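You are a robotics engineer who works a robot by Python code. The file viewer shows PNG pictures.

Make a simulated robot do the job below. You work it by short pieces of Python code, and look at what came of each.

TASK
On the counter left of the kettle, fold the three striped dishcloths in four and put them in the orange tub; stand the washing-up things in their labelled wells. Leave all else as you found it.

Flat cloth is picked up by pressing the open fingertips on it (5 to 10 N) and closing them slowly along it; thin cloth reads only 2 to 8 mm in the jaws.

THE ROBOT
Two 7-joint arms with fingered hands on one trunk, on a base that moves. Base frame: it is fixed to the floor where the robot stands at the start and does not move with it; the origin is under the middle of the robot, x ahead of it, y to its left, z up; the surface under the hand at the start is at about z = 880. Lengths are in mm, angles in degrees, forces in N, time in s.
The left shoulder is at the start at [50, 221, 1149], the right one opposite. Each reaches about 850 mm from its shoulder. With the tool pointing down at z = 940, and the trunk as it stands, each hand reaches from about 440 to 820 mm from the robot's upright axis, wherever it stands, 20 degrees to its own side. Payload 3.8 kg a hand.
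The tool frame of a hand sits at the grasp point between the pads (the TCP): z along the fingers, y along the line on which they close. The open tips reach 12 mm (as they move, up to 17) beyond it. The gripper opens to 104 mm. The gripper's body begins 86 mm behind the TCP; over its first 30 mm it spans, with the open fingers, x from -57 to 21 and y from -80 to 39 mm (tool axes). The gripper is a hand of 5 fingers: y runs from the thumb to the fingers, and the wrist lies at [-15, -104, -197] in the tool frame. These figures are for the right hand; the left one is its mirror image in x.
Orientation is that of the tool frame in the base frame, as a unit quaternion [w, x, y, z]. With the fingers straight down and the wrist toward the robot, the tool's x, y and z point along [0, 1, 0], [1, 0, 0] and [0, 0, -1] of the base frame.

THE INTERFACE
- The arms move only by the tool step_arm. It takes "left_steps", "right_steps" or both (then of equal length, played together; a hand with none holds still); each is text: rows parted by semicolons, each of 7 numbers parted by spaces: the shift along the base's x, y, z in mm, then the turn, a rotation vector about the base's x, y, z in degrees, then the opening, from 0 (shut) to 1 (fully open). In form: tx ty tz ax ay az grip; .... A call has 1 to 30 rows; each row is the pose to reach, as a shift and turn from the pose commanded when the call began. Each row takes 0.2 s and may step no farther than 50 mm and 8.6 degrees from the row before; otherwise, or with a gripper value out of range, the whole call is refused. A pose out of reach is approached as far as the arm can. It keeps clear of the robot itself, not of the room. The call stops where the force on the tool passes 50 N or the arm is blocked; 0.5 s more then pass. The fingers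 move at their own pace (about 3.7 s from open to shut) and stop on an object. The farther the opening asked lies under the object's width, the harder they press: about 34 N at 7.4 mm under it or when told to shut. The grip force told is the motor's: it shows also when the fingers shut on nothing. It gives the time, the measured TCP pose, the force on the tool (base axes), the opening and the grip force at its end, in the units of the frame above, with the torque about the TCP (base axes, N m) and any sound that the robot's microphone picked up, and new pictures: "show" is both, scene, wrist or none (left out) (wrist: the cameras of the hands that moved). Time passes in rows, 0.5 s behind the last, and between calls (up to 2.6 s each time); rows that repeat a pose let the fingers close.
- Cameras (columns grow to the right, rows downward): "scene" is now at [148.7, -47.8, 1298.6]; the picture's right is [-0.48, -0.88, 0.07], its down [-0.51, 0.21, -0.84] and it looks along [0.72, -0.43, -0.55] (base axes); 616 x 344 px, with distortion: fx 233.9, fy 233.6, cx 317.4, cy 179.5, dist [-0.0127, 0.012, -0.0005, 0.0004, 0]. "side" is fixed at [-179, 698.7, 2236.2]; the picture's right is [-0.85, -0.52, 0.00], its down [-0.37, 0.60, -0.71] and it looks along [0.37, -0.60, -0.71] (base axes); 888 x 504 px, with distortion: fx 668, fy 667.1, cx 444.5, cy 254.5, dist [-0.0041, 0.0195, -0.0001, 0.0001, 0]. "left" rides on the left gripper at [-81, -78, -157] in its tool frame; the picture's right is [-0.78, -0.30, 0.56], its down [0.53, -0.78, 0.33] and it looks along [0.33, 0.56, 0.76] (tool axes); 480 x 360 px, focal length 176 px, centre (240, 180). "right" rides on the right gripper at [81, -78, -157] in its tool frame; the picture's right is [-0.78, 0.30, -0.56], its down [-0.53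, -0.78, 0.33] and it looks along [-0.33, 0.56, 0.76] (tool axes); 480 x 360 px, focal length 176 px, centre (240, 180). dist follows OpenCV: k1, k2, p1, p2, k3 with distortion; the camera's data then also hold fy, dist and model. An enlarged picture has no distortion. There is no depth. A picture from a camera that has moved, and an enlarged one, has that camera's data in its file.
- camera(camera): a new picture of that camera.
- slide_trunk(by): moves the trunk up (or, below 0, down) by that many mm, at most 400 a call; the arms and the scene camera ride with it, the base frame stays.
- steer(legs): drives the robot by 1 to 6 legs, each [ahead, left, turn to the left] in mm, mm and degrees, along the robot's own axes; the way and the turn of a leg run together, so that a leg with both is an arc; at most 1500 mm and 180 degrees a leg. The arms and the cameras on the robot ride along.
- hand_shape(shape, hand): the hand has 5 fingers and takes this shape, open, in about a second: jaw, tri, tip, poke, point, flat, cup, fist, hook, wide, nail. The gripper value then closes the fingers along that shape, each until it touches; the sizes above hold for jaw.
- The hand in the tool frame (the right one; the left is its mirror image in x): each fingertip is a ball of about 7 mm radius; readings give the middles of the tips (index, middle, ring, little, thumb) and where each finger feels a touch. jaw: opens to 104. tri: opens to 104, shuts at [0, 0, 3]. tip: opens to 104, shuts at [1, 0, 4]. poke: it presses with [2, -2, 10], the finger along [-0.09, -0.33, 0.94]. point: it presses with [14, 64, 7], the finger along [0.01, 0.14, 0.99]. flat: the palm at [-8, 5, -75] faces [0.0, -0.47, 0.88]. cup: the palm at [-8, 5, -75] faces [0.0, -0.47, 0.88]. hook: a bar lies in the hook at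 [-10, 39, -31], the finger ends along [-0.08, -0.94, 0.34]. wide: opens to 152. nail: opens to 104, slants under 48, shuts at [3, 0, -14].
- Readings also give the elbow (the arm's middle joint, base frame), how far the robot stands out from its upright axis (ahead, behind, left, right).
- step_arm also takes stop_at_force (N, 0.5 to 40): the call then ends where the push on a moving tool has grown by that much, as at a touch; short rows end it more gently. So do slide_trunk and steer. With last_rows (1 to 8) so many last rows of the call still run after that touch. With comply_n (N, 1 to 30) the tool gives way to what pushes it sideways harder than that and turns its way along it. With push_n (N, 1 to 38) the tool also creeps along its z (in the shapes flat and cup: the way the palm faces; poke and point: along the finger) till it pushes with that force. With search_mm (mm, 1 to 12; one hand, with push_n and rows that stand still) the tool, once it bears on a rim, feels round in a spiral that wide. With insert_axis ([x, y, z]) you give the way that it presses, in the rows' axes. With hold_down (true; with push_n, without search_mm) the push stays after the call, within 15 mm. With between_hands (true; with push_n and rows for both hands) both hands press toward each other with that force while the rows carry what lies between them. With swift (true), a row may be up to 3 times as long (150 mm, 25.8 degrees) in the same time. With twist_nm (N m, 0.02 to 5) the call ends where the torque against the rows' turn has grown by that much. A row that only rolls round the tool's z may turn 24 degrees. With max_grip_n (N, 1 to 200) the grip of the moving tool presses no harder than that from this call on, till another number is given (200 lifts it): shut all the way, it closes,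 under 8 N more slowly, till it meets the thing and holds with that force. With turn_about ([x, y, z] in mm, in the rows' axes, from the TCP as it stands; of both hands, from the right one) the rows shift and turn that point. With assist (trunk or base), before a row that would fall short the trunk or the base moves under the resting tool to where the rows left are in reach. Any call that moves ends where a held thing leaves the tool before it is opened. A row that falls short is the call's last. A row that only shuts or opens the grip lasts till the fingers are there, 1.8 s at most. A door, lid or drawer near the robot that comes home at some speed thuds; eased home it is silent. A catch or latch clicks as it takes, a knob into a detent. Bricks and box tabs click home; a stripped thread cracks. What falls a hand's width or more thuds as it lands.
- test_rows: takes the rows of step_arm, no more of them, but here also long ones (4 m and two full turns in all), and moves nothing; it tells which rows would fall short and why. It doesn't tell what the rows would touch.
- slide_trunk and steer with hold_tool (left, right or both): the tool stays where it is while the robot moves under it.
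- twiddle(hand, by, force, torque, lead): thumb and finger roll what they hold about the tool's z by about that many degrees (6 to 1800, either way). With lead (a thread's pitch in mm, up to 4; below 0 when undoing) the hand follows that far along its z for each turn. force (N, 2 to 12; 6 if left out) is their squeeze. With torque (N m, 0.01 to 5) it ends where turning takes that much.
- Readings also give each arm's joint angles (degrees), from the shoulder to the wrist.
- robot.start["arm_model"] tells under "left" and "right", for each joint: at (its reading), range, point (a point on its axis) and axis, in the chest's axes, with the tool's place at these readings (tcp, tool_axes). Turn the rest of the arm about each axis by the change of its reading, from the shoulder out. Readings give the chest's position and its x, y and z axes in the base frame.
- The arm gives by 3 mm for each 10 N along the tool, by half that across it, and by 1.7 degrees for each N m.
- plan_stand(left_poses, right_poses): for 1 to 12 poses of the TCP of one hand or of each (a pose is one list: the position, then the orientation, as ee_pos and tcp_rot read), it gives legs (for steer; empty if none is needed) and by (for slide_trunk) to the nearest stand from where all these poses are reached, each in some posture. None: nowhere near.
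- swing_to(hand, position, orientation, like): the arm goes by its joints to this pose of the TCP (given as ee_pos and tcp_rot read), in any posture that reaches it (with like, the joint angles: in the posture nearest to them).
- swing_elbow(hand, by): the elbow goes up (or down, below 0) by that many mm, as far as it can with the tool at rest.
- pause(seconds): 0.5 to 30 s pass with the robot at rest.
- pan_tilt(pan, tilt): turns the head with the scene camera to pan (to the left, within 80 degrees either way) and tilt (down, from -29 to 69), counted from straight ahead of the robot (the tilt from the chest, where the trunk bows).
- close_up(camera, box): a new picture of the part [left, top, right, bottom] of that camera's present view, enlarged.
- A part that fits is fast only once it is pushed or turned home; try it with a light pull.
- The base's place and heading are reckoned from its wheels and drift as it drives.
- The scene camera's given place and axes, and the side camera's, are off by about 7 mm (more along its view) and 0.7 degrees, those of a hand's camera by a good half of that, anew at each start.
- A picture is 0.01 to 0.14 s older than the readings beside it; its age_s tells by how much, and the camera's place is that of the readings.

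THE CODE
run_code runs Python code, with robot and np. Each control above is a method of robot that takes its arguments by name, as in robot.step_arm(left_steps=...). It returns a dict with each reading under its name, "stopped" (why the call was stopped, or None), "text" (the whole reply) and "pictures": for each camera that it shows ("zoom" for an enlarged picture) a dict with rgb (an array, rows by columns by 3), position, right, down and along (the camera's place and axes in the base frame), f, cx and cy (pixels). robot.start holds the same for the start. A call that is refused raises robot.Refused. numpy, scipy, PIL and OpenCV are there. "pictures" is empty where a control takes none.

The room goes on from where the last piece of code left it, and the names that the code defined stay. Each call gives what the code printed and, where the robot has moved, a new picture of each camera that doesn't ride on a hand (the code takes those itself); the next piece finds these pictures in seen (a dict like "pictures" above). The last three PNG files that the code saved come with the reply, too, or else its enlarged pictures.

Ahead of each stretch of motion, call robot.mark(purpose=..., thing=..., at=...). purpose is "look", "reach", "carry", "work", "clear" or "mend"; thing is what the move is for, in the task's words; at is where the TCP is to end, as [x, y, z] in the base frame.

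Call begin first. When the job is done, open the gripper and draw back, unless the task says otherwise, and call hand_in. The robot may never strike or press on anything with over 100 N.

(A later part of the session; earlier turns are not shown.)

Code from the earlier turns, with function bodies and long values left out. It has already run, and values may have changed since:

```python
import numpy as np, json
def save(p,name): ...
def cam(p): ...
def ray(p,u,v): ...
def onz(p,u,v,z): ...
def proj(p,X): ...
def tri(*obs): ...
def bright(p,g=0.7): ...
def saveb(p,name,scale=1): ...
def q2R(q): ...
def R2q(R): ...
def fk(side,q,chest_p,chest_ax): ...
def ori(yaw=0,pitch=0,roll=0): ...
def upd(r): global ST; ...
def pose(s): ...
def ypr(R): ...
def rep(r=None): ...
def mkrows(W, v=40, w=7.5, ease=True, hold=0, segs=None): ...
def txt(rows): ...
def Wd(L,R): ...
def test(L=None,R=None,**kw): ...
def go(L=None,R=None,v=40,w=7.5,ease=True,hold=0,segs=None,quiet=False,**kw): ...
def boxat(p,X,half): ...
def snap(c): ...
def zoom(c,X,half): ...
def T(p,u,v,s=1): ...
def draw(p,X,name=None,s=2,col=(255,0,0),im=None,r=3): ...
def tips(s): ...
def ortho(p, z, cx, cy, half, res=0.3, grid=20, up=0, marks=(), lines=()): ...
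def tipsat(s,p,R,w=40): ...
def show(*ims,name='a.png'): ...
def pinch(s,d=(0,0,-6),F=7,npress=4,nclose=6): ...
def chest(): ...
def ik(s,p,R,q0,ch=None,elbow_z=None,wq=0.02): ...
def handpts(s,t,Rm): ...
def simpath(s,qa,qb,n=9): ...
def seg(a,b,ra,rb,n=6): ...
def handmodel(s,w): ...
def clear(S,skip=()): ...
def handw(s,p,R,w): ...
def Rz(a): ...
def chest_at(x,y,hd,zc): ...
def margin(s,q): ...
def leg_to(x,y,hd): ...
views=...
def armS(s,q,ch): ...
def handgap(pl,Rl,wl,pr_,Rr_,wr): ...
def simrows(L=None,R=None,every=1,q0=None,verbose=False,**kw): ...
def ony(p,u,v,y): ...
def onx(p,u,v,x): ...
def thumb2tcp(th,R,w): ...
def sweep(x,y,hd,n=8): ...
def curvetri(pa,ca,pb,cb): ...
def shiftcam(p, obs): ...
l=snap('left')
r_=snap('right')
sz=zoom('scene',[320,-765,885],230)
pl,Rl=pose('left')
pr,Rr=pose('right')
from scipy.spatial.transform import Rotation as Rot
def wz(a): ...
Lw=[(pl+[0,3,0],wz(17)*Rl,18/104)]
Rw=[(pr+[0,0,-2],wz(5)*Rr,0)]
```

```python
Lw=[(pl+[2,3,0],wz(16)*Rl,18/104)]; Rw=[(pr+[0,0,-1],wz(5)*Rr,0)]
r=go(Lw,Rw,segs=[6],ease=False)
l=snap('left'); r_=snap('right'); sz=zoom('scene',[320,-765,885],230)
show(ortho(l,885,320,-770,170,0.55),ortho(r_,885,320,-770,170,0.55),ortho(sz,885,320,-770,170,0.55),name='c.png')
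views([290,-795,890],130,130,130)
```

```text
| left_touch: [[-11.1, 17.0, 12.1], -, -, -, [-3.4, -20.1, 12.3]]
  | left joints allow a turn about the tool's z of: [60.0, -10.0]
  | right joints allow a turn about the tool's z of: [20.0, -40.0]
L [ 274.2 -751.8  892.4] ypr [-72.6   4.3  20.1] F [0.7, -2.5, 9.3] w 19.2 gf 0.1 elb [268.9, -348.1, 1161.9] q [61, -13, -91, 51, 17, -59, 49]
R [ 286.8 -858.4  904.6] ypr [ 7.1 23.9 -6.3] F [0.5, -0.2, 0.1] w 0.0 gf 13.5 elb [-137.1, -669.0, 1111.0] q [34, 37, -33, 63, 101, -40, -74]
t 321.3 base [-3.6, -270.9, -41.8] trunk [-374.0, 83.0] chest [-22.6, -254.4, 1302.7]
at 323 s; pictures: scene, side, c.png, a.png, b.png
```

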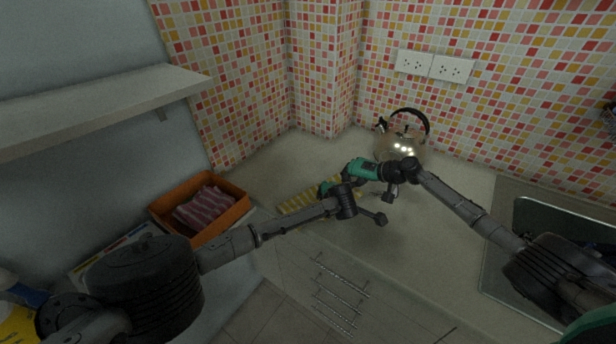

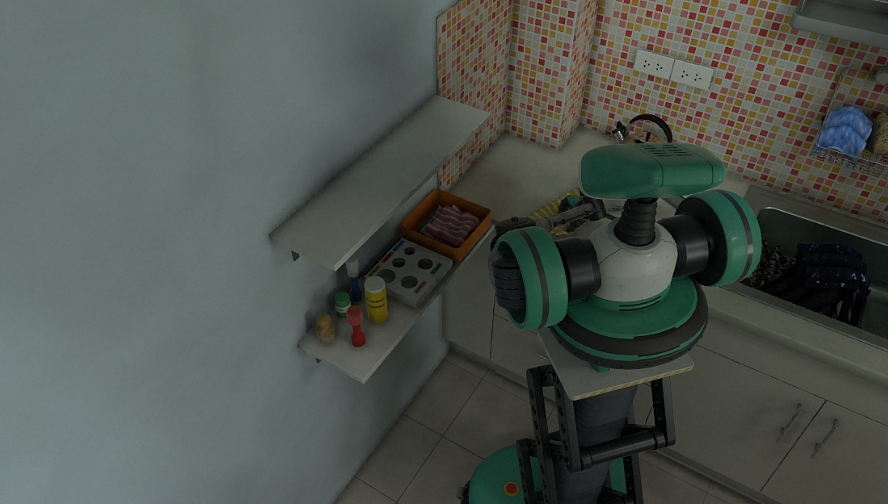

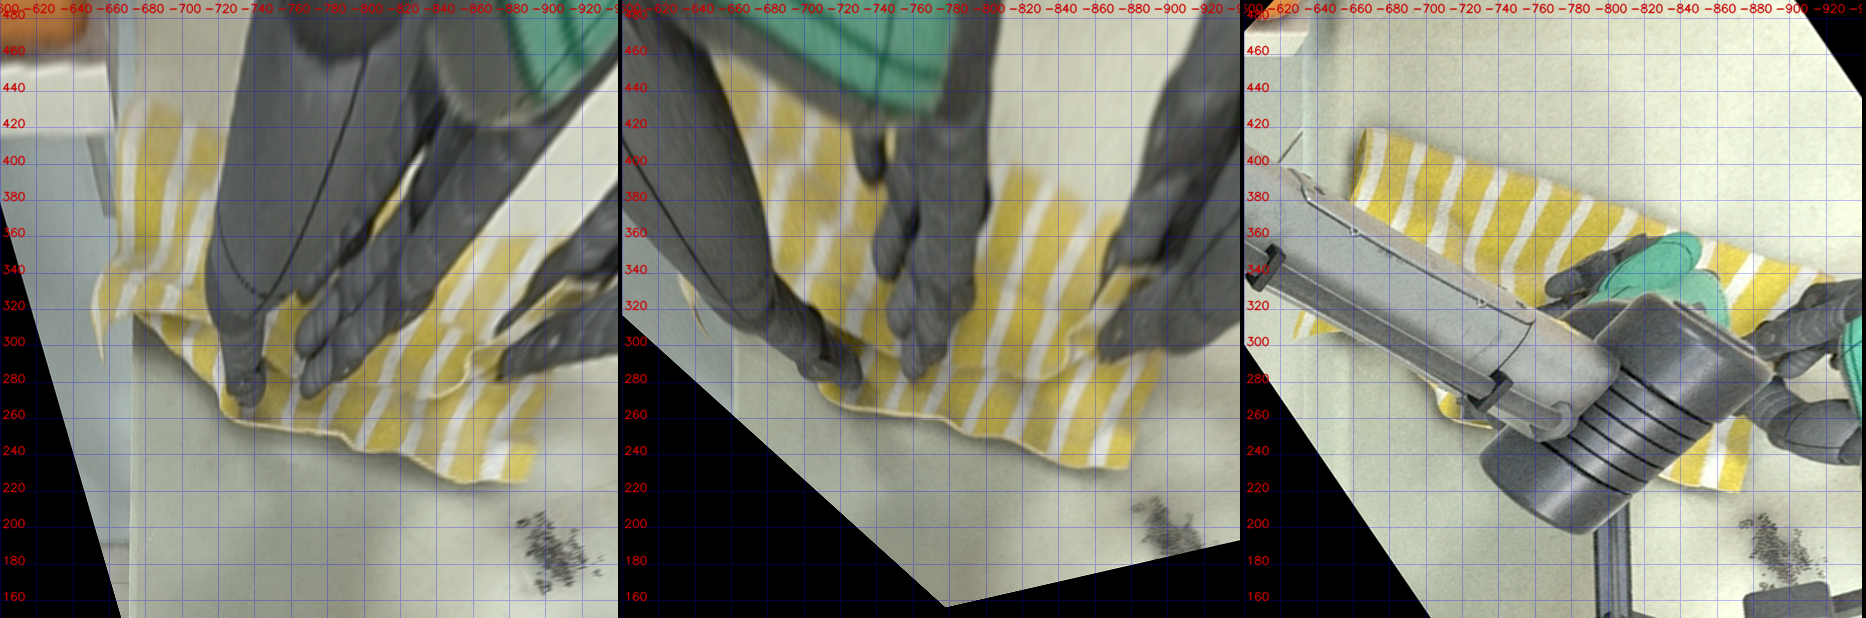

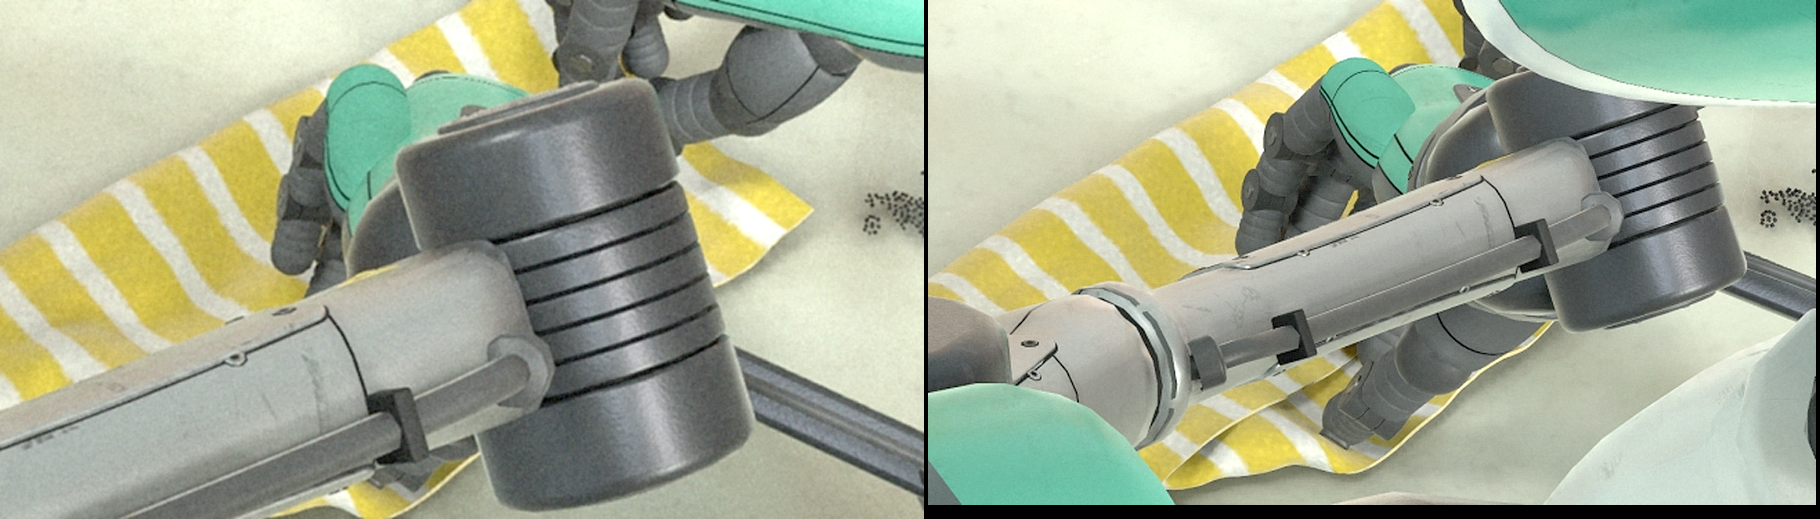

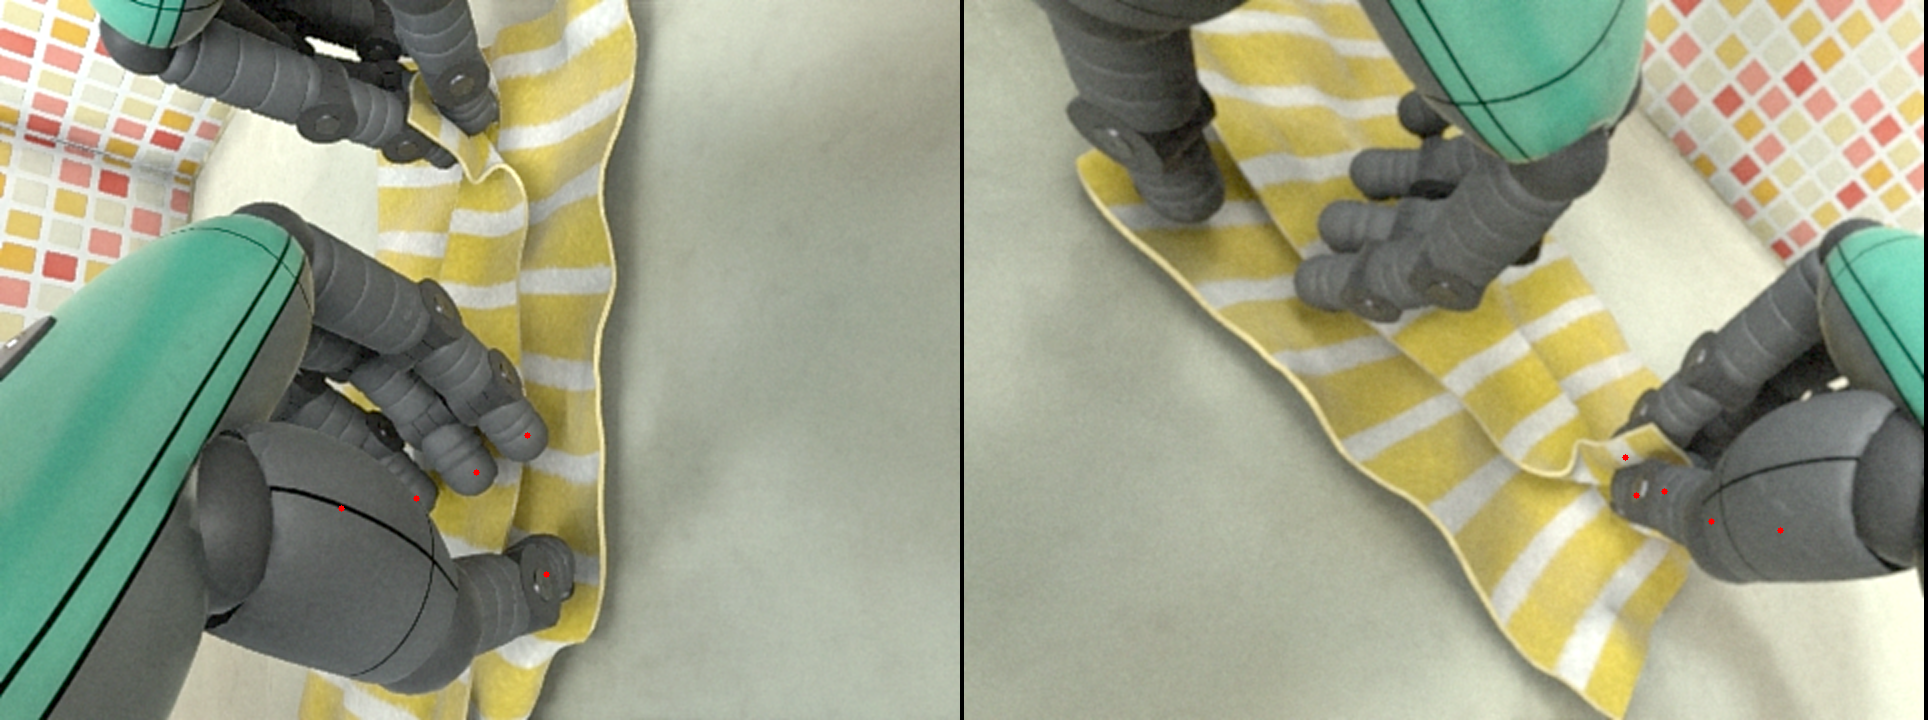

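```python
pl,Rl=pose('left'); pr,Rr=pose('right')
def idx2tcp(ix,R,w):
    return np.array(ix,float)-(tipsat('left',np.zeros(3),R,w)[0])
W=92
for yw in (-108,-112):
  for rl in (14,20):
    R1=ori(yw,1.5,rl); p1=idx2tcp([254,-797,887.5],R1,W)
    R2=ori(yw+10,1.5,rl); p2=idx2tcp([263,-796,887.5],R2,W)
    print(yw,rl,np.round(p1),np.round(tipsat('left',p1,R1,W)).tolist())
    print(' gaps',handgap(p1,R1,W,pr,Rr,0),handgap(p2,R2,W,np.array([268,-860,903.]),ori(2,24,-7),0))
    Lw=[(pl+[0,0,22],Rl,0.3),(p1+[0,4,28],R1,W/104),(p1,R1,W/104),(p2,R2,W/104)]
    test(Lw,None); simrows(Lw,None)
```

```text
-108 14 [ 275. -748.  890.] [[254.0, -797.0, 888.0], [270.0, -802.0, 891.0], [284.0, -807.0, 898.0], [294.0, -812.0, 914.0], [293.0, -697.0, 886.0]]
 gaps (np.float64(16.0), (np.int64(30), np.int64(5))) (np.float64(28.0), (np.int64(21), np.int64(3)))
12 rows: every row is in reach
left arm [('ushelf', (123, 7)), ('counter', (162, 9))] hand [('counter', (0, 9, 36)), ('handles', (73, 11, 36)), ('glass', (132, 9, 12))] mrg 11 elb [ 318. -317. 1164.]
-108 20 [ 275. -747.  891.] [[254.0, -797.0, 888.0], [270.0, -802.0, 892.0], [282.0, -807.0, 902.0], [291.0, -811.0, 918.0], [292.0, -697.0, 887.0]]
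 gaps (np.float64(19.0), (np.int64(30), np.int64(5))) (np.float64(27.0), (np.int64(30), np.int64(5)))
12 rows: every row is in reach
left arm [('ushelf', (119, 7)), ('counter', (159, 9))] hand [('counter', (1, 9, 36)), ('handles', (73, 11, 36)), ('glass', (132, 8, 21))] mrg 11 elb [ 316. -320. 1166.]
-112 14 [ 279. -749.  890.] [[254.0, -797.0, 888.0], [270.0, -803.0, 891.0], [283.0, -809.0, 898.0], [293.0, -815.0, 914.0], [299.0, -700.0, 886.0]]
 gaps (np.float64(14.0), (np.int64(30), np.int64(5))) (np.float64(27.0), (np.int64(30), np.int64(5)))
12 rows: every row is in reach
left arm [('ushelf', (122, 7)), ('counter', (162, 9))] hand [('counter', (0, 9, 36)), ('handles', (75, 11, 36)), ('glass', (130, 9, 21))] mrg 11 elb [ 321. -316. 1165.]
-112 20 [ 278. -749.  891.] [[254.0, -797.0, 888.0], [269.0, -803.0, 892.0], [282.0, -809.0, 902.0], [290.0, -814.0, 918.0], [299.0, -700.0, 887.0]]
 gaps (np.float64(17.0), (np.int64(30), np.int64(5))) (np.float64(25.0), (np.int64(30), np.int64(5)))
12 rows: every row is in reach
left arm [('ushelf', (116, 7)), ('counter', (159, 9))] hand [('counter', (1, 9, 36)), ('handles', (76, 11, 36)), ('glass', (130, 9, 21))] mrg 11 elb [ 321. -318. 1168.]
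at 327 s; pictures: scene, side
```

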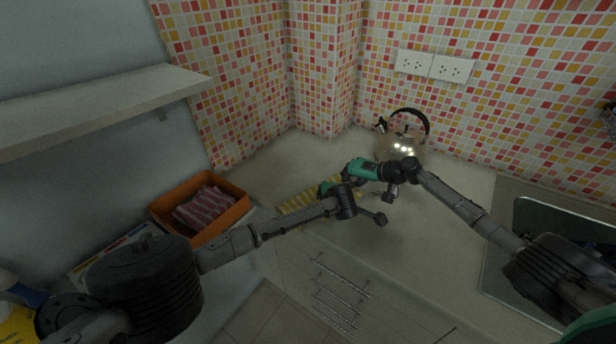

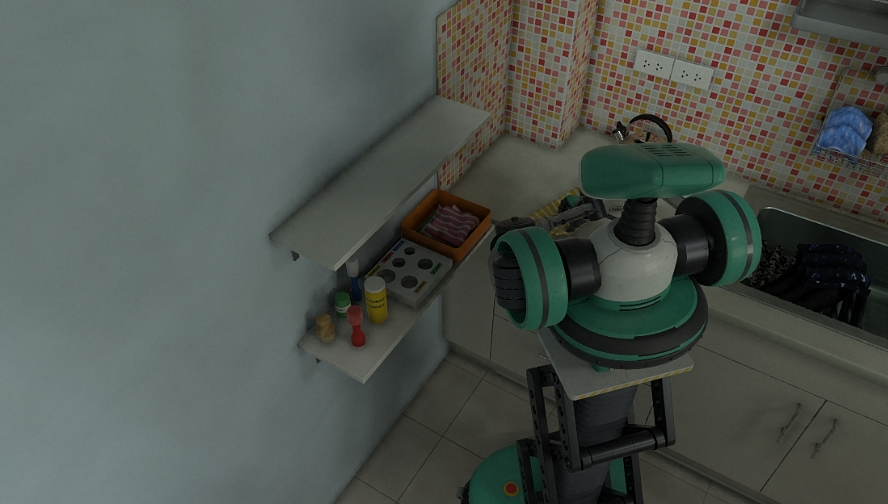

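```python
R1=ori(-113,1.2,20); p1=idx2tcp([254,-796,887.5],R1,W)
Lw=[(pl+[0,2,26],Rl,0.22),(p1+[0,8,34],ori(-100,2,20),0.6),(p1+[0,0,22],R1,W/104)]
test(Lw,None,segs=[2,7,6])
robot.mark(purpose='mend',thing='yellow striped dishcloth (even the first fold)',at=[float(x) for x in p1])
r=go(Lw,None,segs=[2,7,6],ease=False)
l=snap('left'); r_=snap('right')
tp=tips('left')
show(ortho(l,885,320,-770,170,0.45,marks=[tuple(t[:2]) for t in tp]),ortho(r_,885,320,-770,170,0.45),name='c.png')
views([275,-780,890],130,130,130); print(np.round(tp))
```

```text
16 rows: every row is in reach
  | left joints allow a turn about the tool's z of: [40.0, -80.0]
L [ 280.2 -747.4  909.2] ypr [-112.5    0.8   20.1] F [-0.1, -0.2, 0.0] w 94.4 gf 0.1 elb [334.9, -316.1, 1185.1] q [68, 0, -93, 62, 50, -37, -1]
R [ 287.4 -859.1  903.8] ypr [ 7.1 23.9 -6.3] F [0.6, -0.5, 0.5] w 0.0 gf 14.0 elb [-135.9, -668.0, 1112.0] q [34, 37, -33, 62, 101, -40, -74]
t 332.3 base [-3.7, -270.9, -41.8] trunk [-374.0, 83.0] chest [-22.3, -254.7, 1303.7]
[[ 257. -795.  905.]
 [ 270. -801.  911.]
 [ 284. -807.  919.]
 [ 292. -809.  941.]
 [ 302. -698.  906.]]
at 334 s; pictures: scene, side, c.png, a.png, b.png
```

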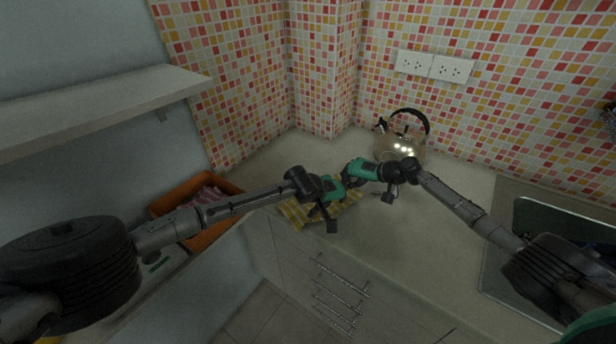

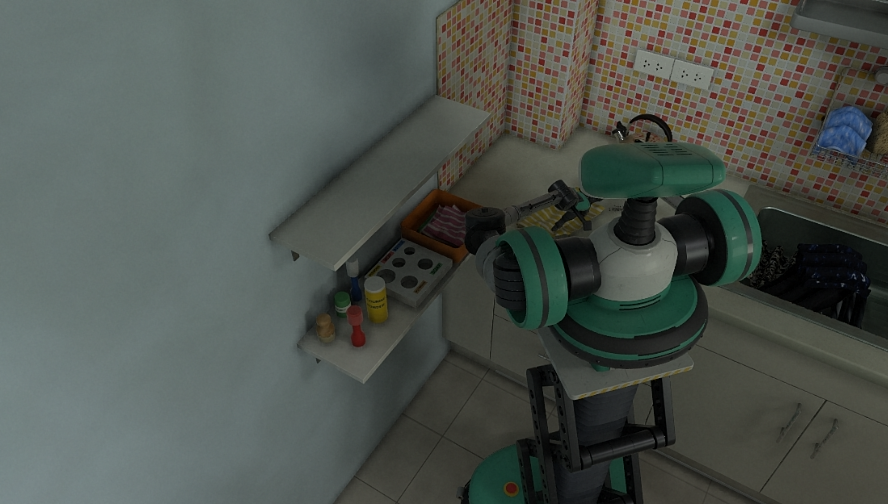

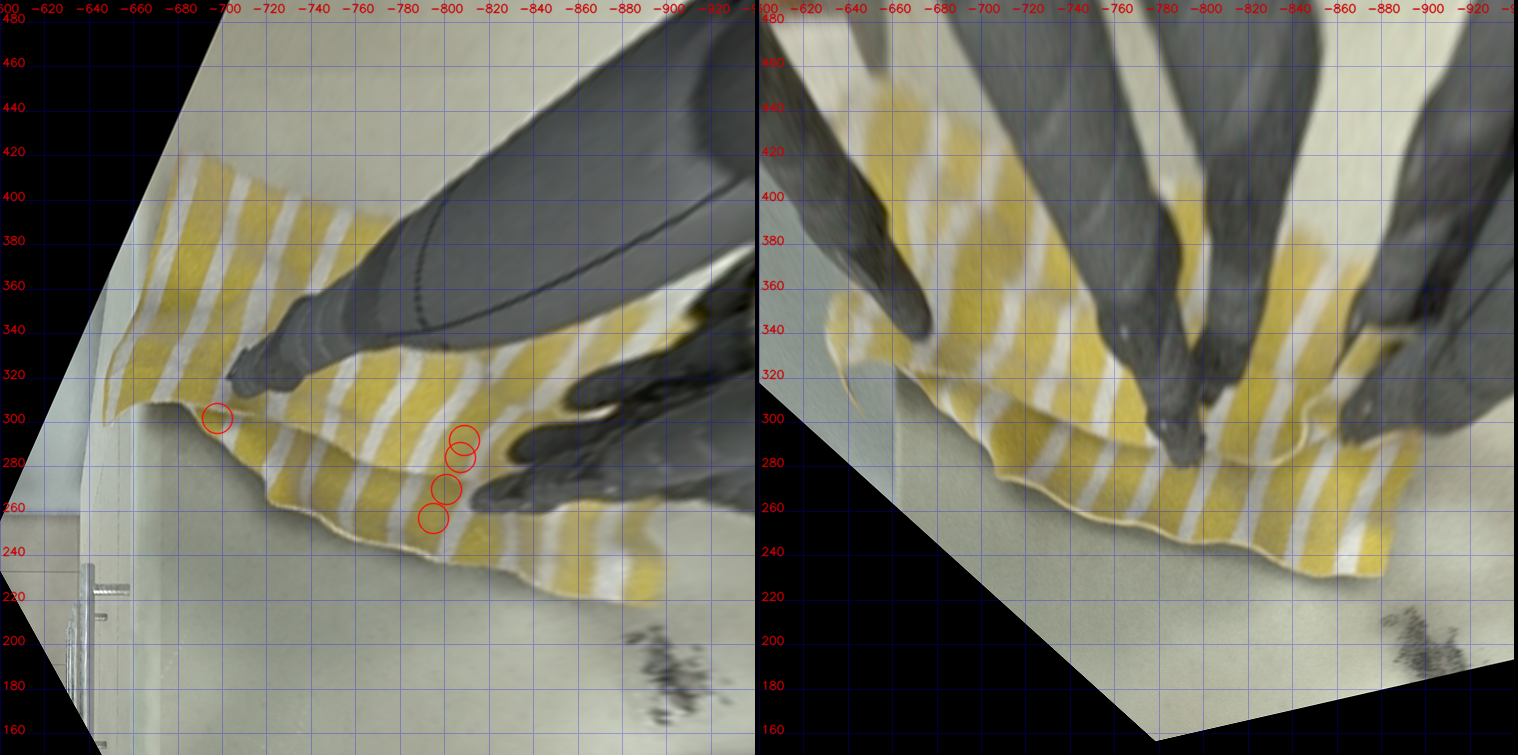

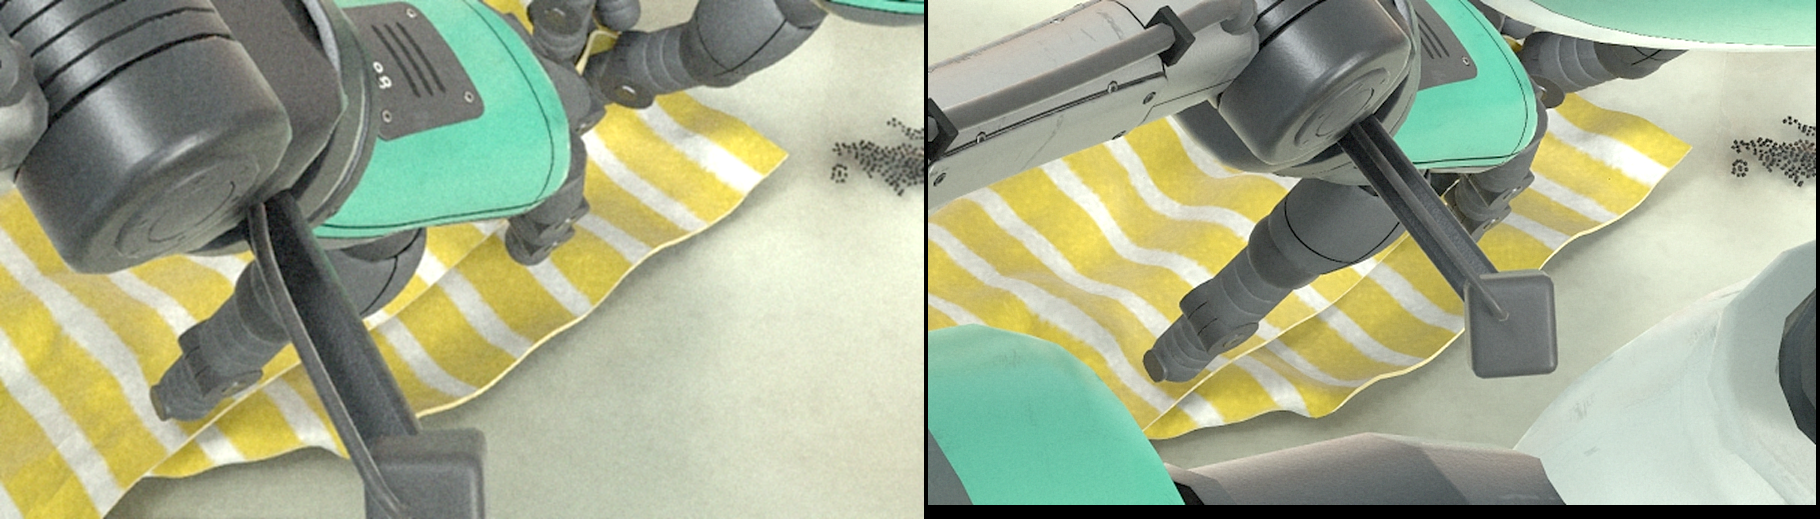

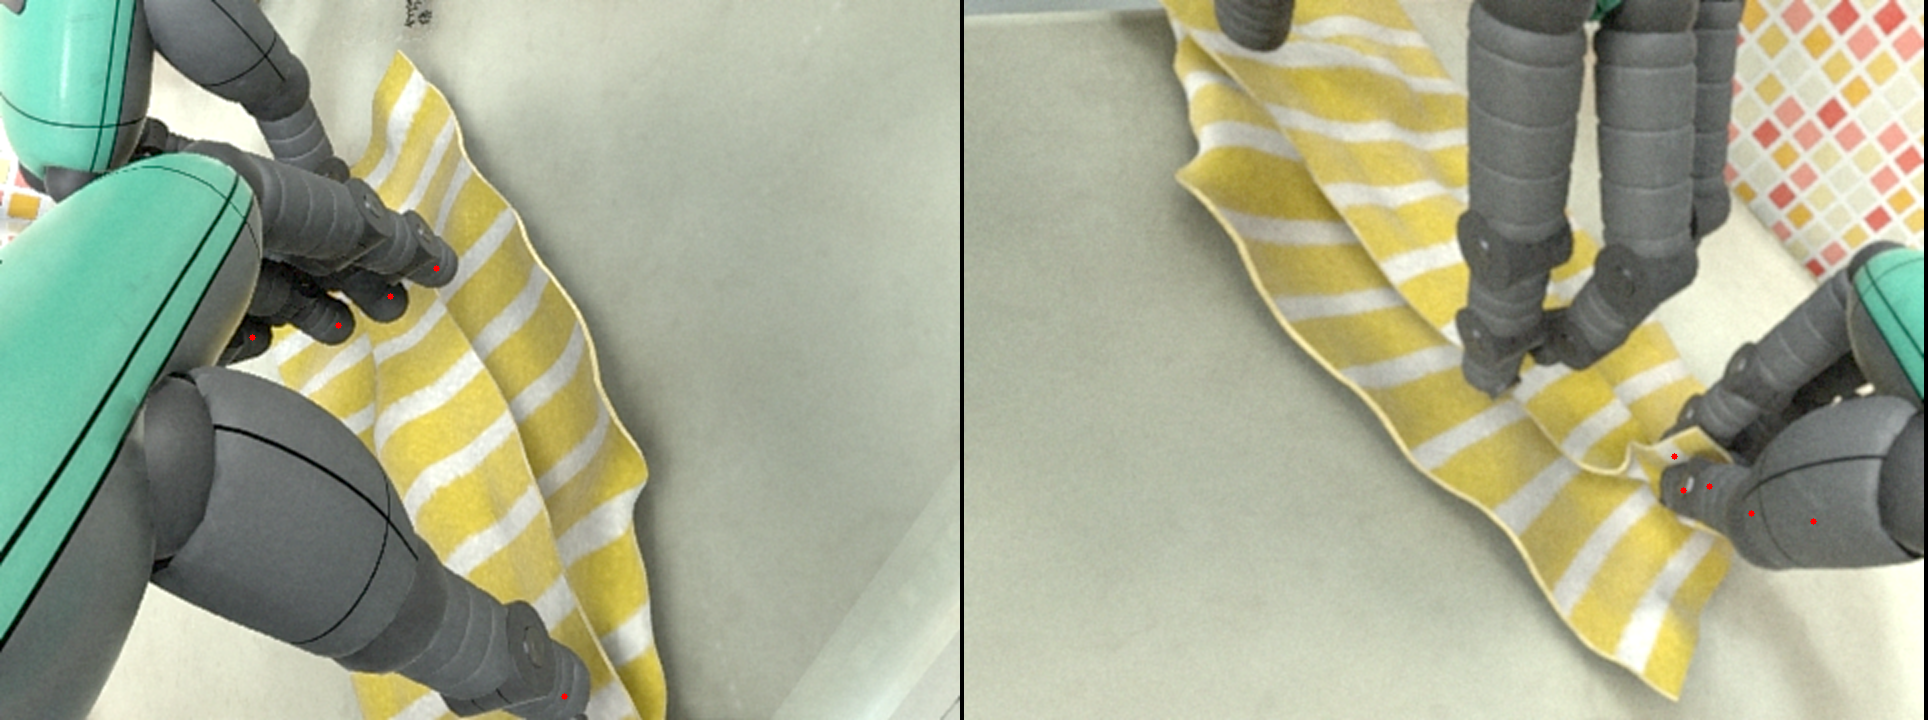

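```python
pl,Rl=pose('left')
R1=ori(-114.5,1.0,20)
Lw=[(np.array([274.5,-750.5,900.]),R1,W/104),(np.array([274.5,-750.5,884.]),R1,W/104)]
r=go(Lw,None,segs=[1,4],ease=False,stop_at_force=7)
print(np.round(tips('left'),1))
```

```text
STOPPED: stopped in row 5 (left hand): the force on the tool changed by as much as was asked; the commanded pose now lies on the row's line, as far along as the tool got
  | left joints allow a turn about the tool's z of: [40.0, -70.0]
  | stopped in row 5 (left hand): the force on the tool changed by as much as was asked; the commanded pose now lies on the row's line, as far along as the tool got
L [ 274.  -750.5  892.9] ypr [-114.3    1.1   19.9] F [0.0, 0.5, 4.1] w 89.6 gf 8.8 elb [325.1, -319.9, 1177.0] q [66, -2, -94, 58, 52, -35, -5]
R [ 287.4 -858.7  904. ] ypr [ 7.1 23.9 -6.4] F [0.5, 0.1, -0.1] w 0.0 gf 14.0 elb [-134.9, -667.9, 1112.0] q [34, 37, -33, 62, 101, -40, -74]
t 338.2 base [-3.6, -270.9, -41.8] trunk [-374.0, 82.0] chest [-22.4, -254.2, 1303.7]
[[ 252.8 -791.4  886.8]
 [ 264.8 -800.1  893.9]
 [ 276.9 -804.8  903.6]
 [ 285.7 -808.8  922. ]
 [ 294.7 -713.8  888.6]]
at 338 s; pictures: scene, side
```

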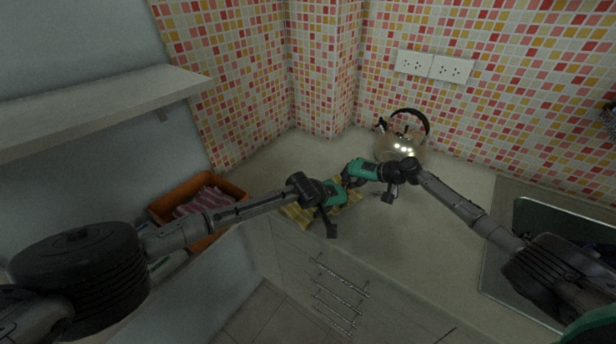

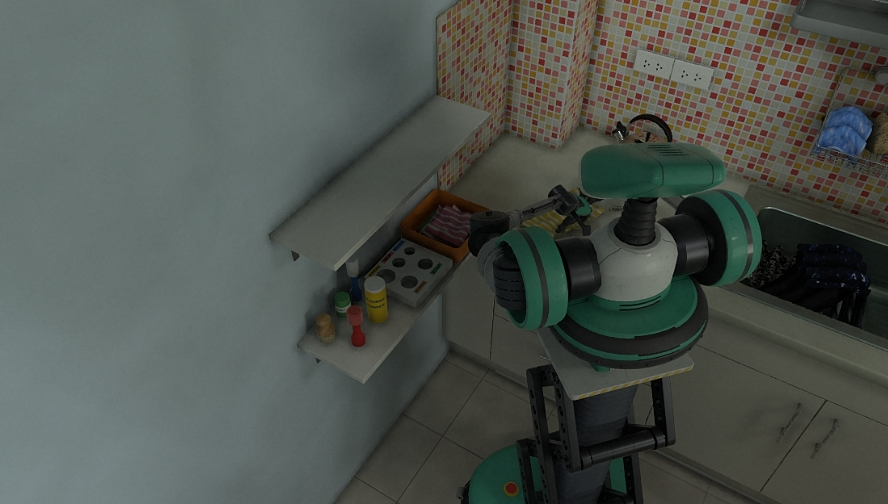

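```python
pl,Rl=pose('left')
r=go([(pl+[0,0,-0.5],Rl,97/104)],None,segs=[2],ease=False)
l=snap('left'); r_=snap('right')
tp=tips('left')
show(ortho(l,885,320,-770,170,0.45,marks=[tuple(t[:2]) for t in tp]),ortho(r_,885,320,-770,170,0.45),name='c.png')
views([275,-780,890],130,130,130); print(np.round(tp)); print(r.get('left_touch'))
```

```text
| left joints allow a turn about the tool's z of: [40.0, -70.0]
L [ 273.8 -750.2  891.1] ypr [-114.4    1.    19.9] F [-0.6, -1.3, 3.1] w 97.6 gf 0.0 elb [325.1, -319.9, 1177.0] q [66, -2, -94, 58, 52, -34, -5]
R [ 287.2 -858.7  903.8] ypr [ 7.1 23.9 -6.3] F [0.4, 0.1, -0.1] w 0.0 gf 14.4 elb [-136.1, -668.0, 1112.0] q [34, 37, -33, 62, 101, -40, -74]
t 342.3 base [-3.7, -270.9, -41.8] trunk [-374.0, 82.0] chest [-22.5, -254.5, 1303.7]
[[ 247. -800.  886.]
 [ 261. -806.  893.]
 [ 275. -812.  902.]
 [ 282. -815.  923.]
 [ 299. -699.  889.]]
None
at 344 s; pictures: scene, side, c.png, a.png, b.png
```

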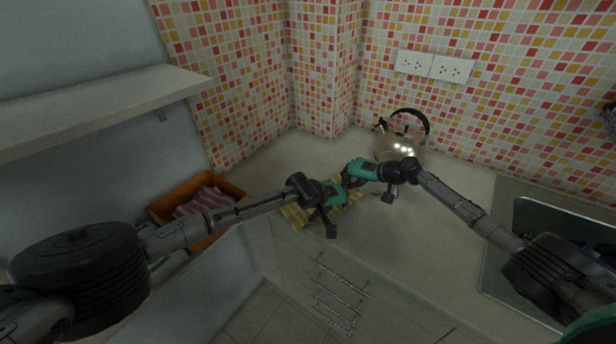

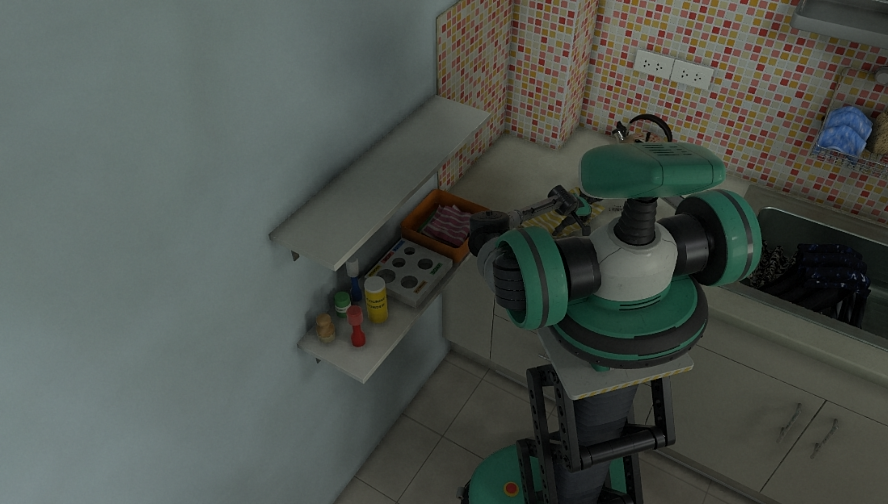

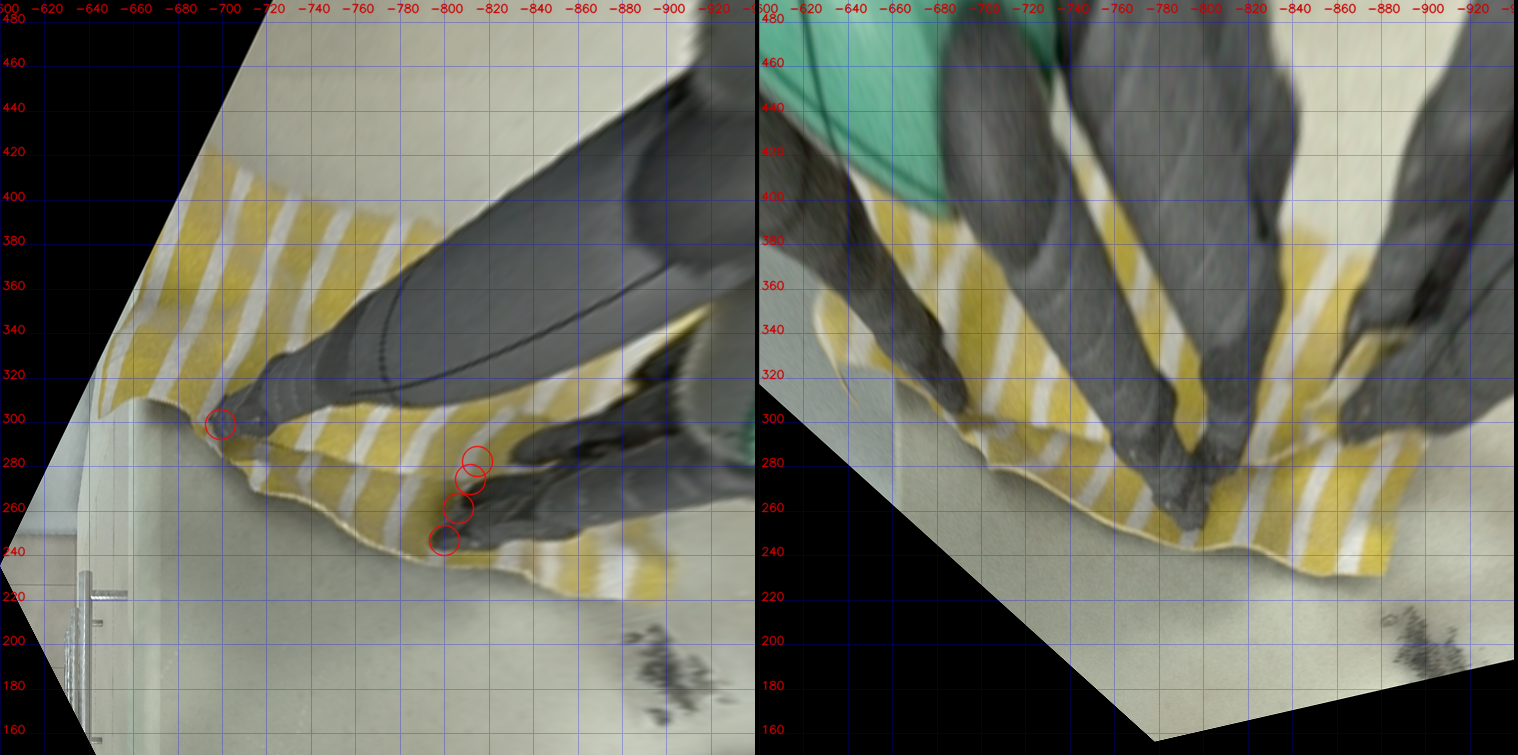

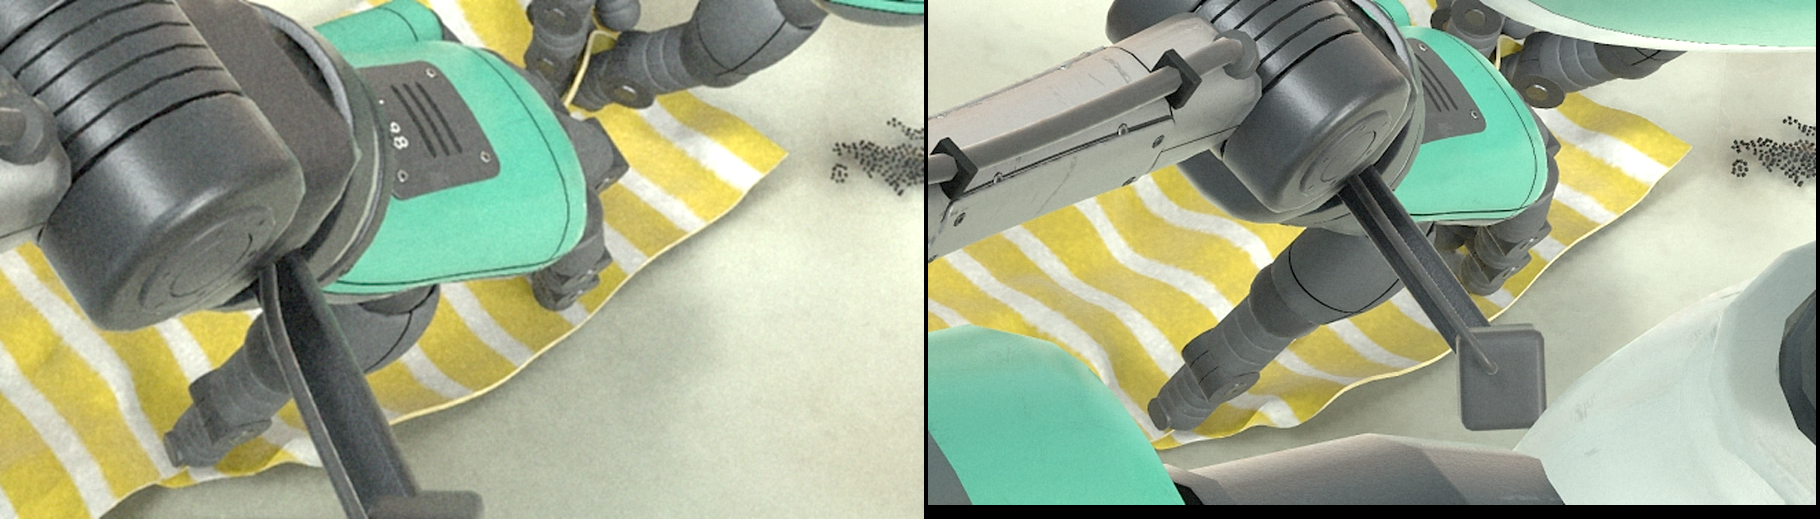

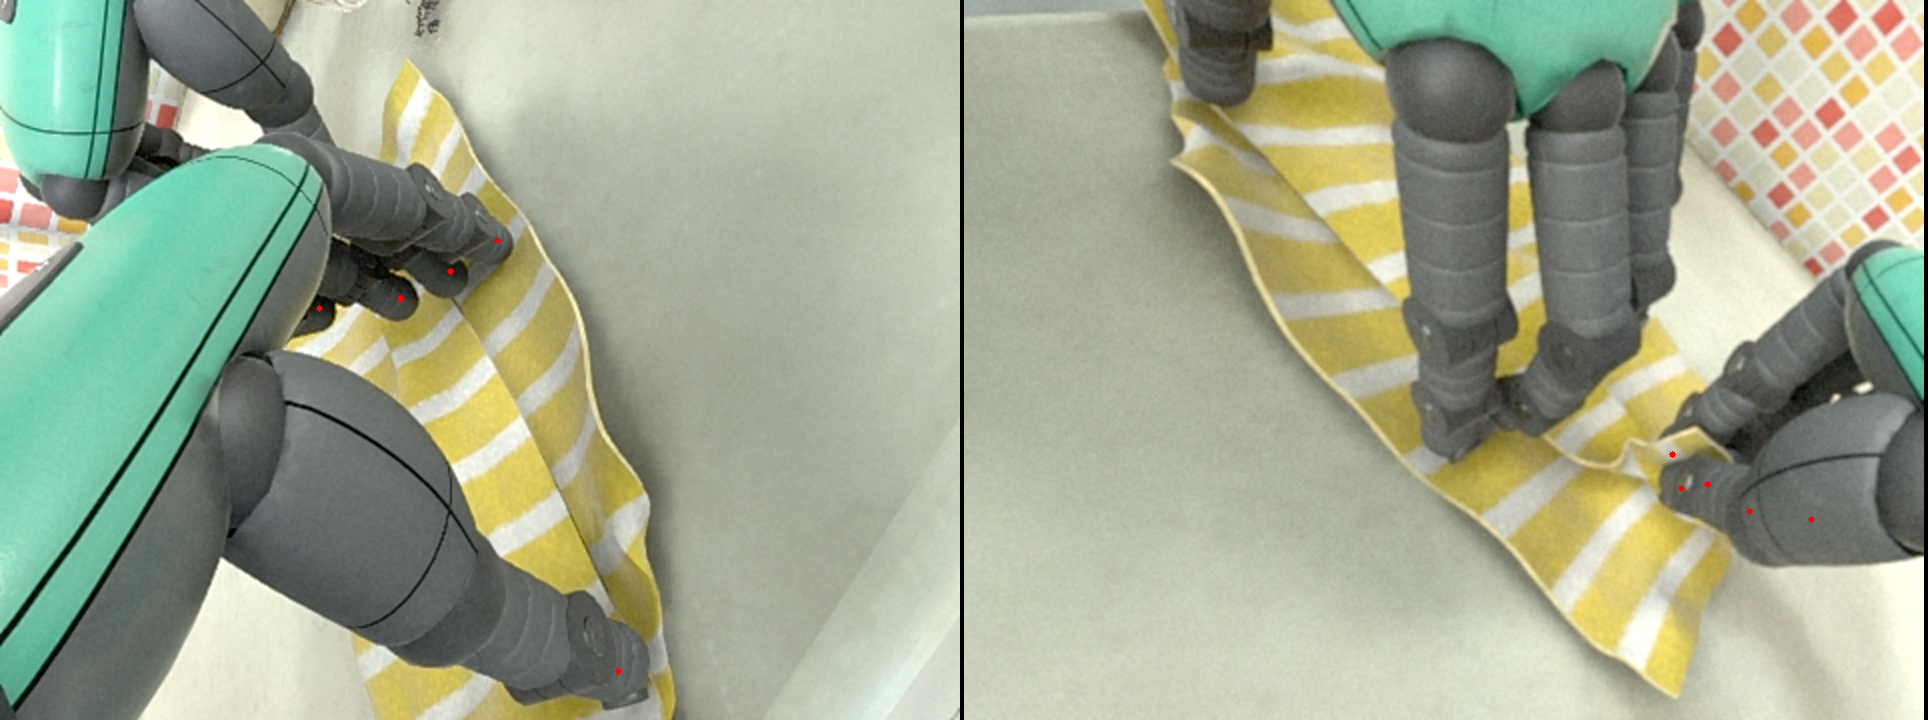

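```python
pl,Rl=pose('left'); pr,Rr=pose('right'); ix=tips('left')[0]
def rotabout(p,c,a): return c+wz(a).apply(p-c)
pA=pl+[0,0,-1.8]; pB=rotabout(pA,ix,10)+[14,2,0]
Lw=[(pA,Rl,97/104),(pB,wz(10)*Rl,97/104)]
Rw=[(pr,Rr,0),(np.array([272,-861,904.]),ori(3,24,-7),0)]
for f in (0,.5,1):
    print(handgap(pA*(1-f)+pB*f,wz(10*f)*Rl,97,pr*(1-f)+Rw[1][0]*f,ori(7-4*f,24,-6.5),0))
test(Lw,Rw,segs=[1,7]); print(simrows(Lw,Rw))
r=go(Lw,Rw,segs=[1,7],ease=False)
l=snap('left'); r_=snap('right'); sz=zoom('scene',[320,-765,885],230)
show(ortho(l,885,320,-770,170,0.55),ortho(r_,885,320,-770,170,0.55),ortho(sz,885,320,-770,170,0.55),name='c.png')
views([285,-790,890],140,140,140)
```

```text
(np.float64(19.0), (np.int64(30), np.int64(6)))
(np.float64(16.0), (np.int64(30), np.int64(5)))
(np.float64(22.0), (np.int64(30), np.int64(5)))
9 rows: every row is in reach
left arm [('ushelf', (135, 0)), ('counter', (158, 0))] hand [('counter', (-1, 0, 0)), ('handles', (75, 1, 36)), ('glass', (126, 0, 30))] mrg 21 elb [ 322. -318. 1170.]
right arm [('glass', (59, 0)), ('counter', (119, 0))] hand [('counter', (12, 0, 36)), ('glass', (40, 0, 59)), ('kettle', (136, 0, 64))] mrg 60 elb [-161. -666. 1111.]
{'left': (135, -1), 'right': (59, 12)}
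  | left joints allow a turn about the tool's z of: [40.0, -60.0]
  | right joints allow a turn about the tool's z of: [10.0, -60.0]
L [ 278.  -745.5  891.6] ypr [-104.8    1.5   19.7] F [-1.1, -1.0, 6.1] w 88.0 gf 0.1 elb [323.0, -317.0, 1169.9] q [64, -2, -92, 60, 39, -40, 12]
R [ 271.6 -860.3  904. ] ypr [ 3.  24.1 -6.9] F [0.7, 0.3, 0.1] w 0.0 gf 14.0 elb [-161.0, -666.1, 1111.1] q [30, 40, -32, 69, 99, -35, -68]
t 348.6 base [-3.7, -270.9, -41.8] trunk [-374.0, 82.0] chest [-22.9, -254.0, 1303.7]
at 351 s; pictures: scene, side, c.png, a.png, b.png
```

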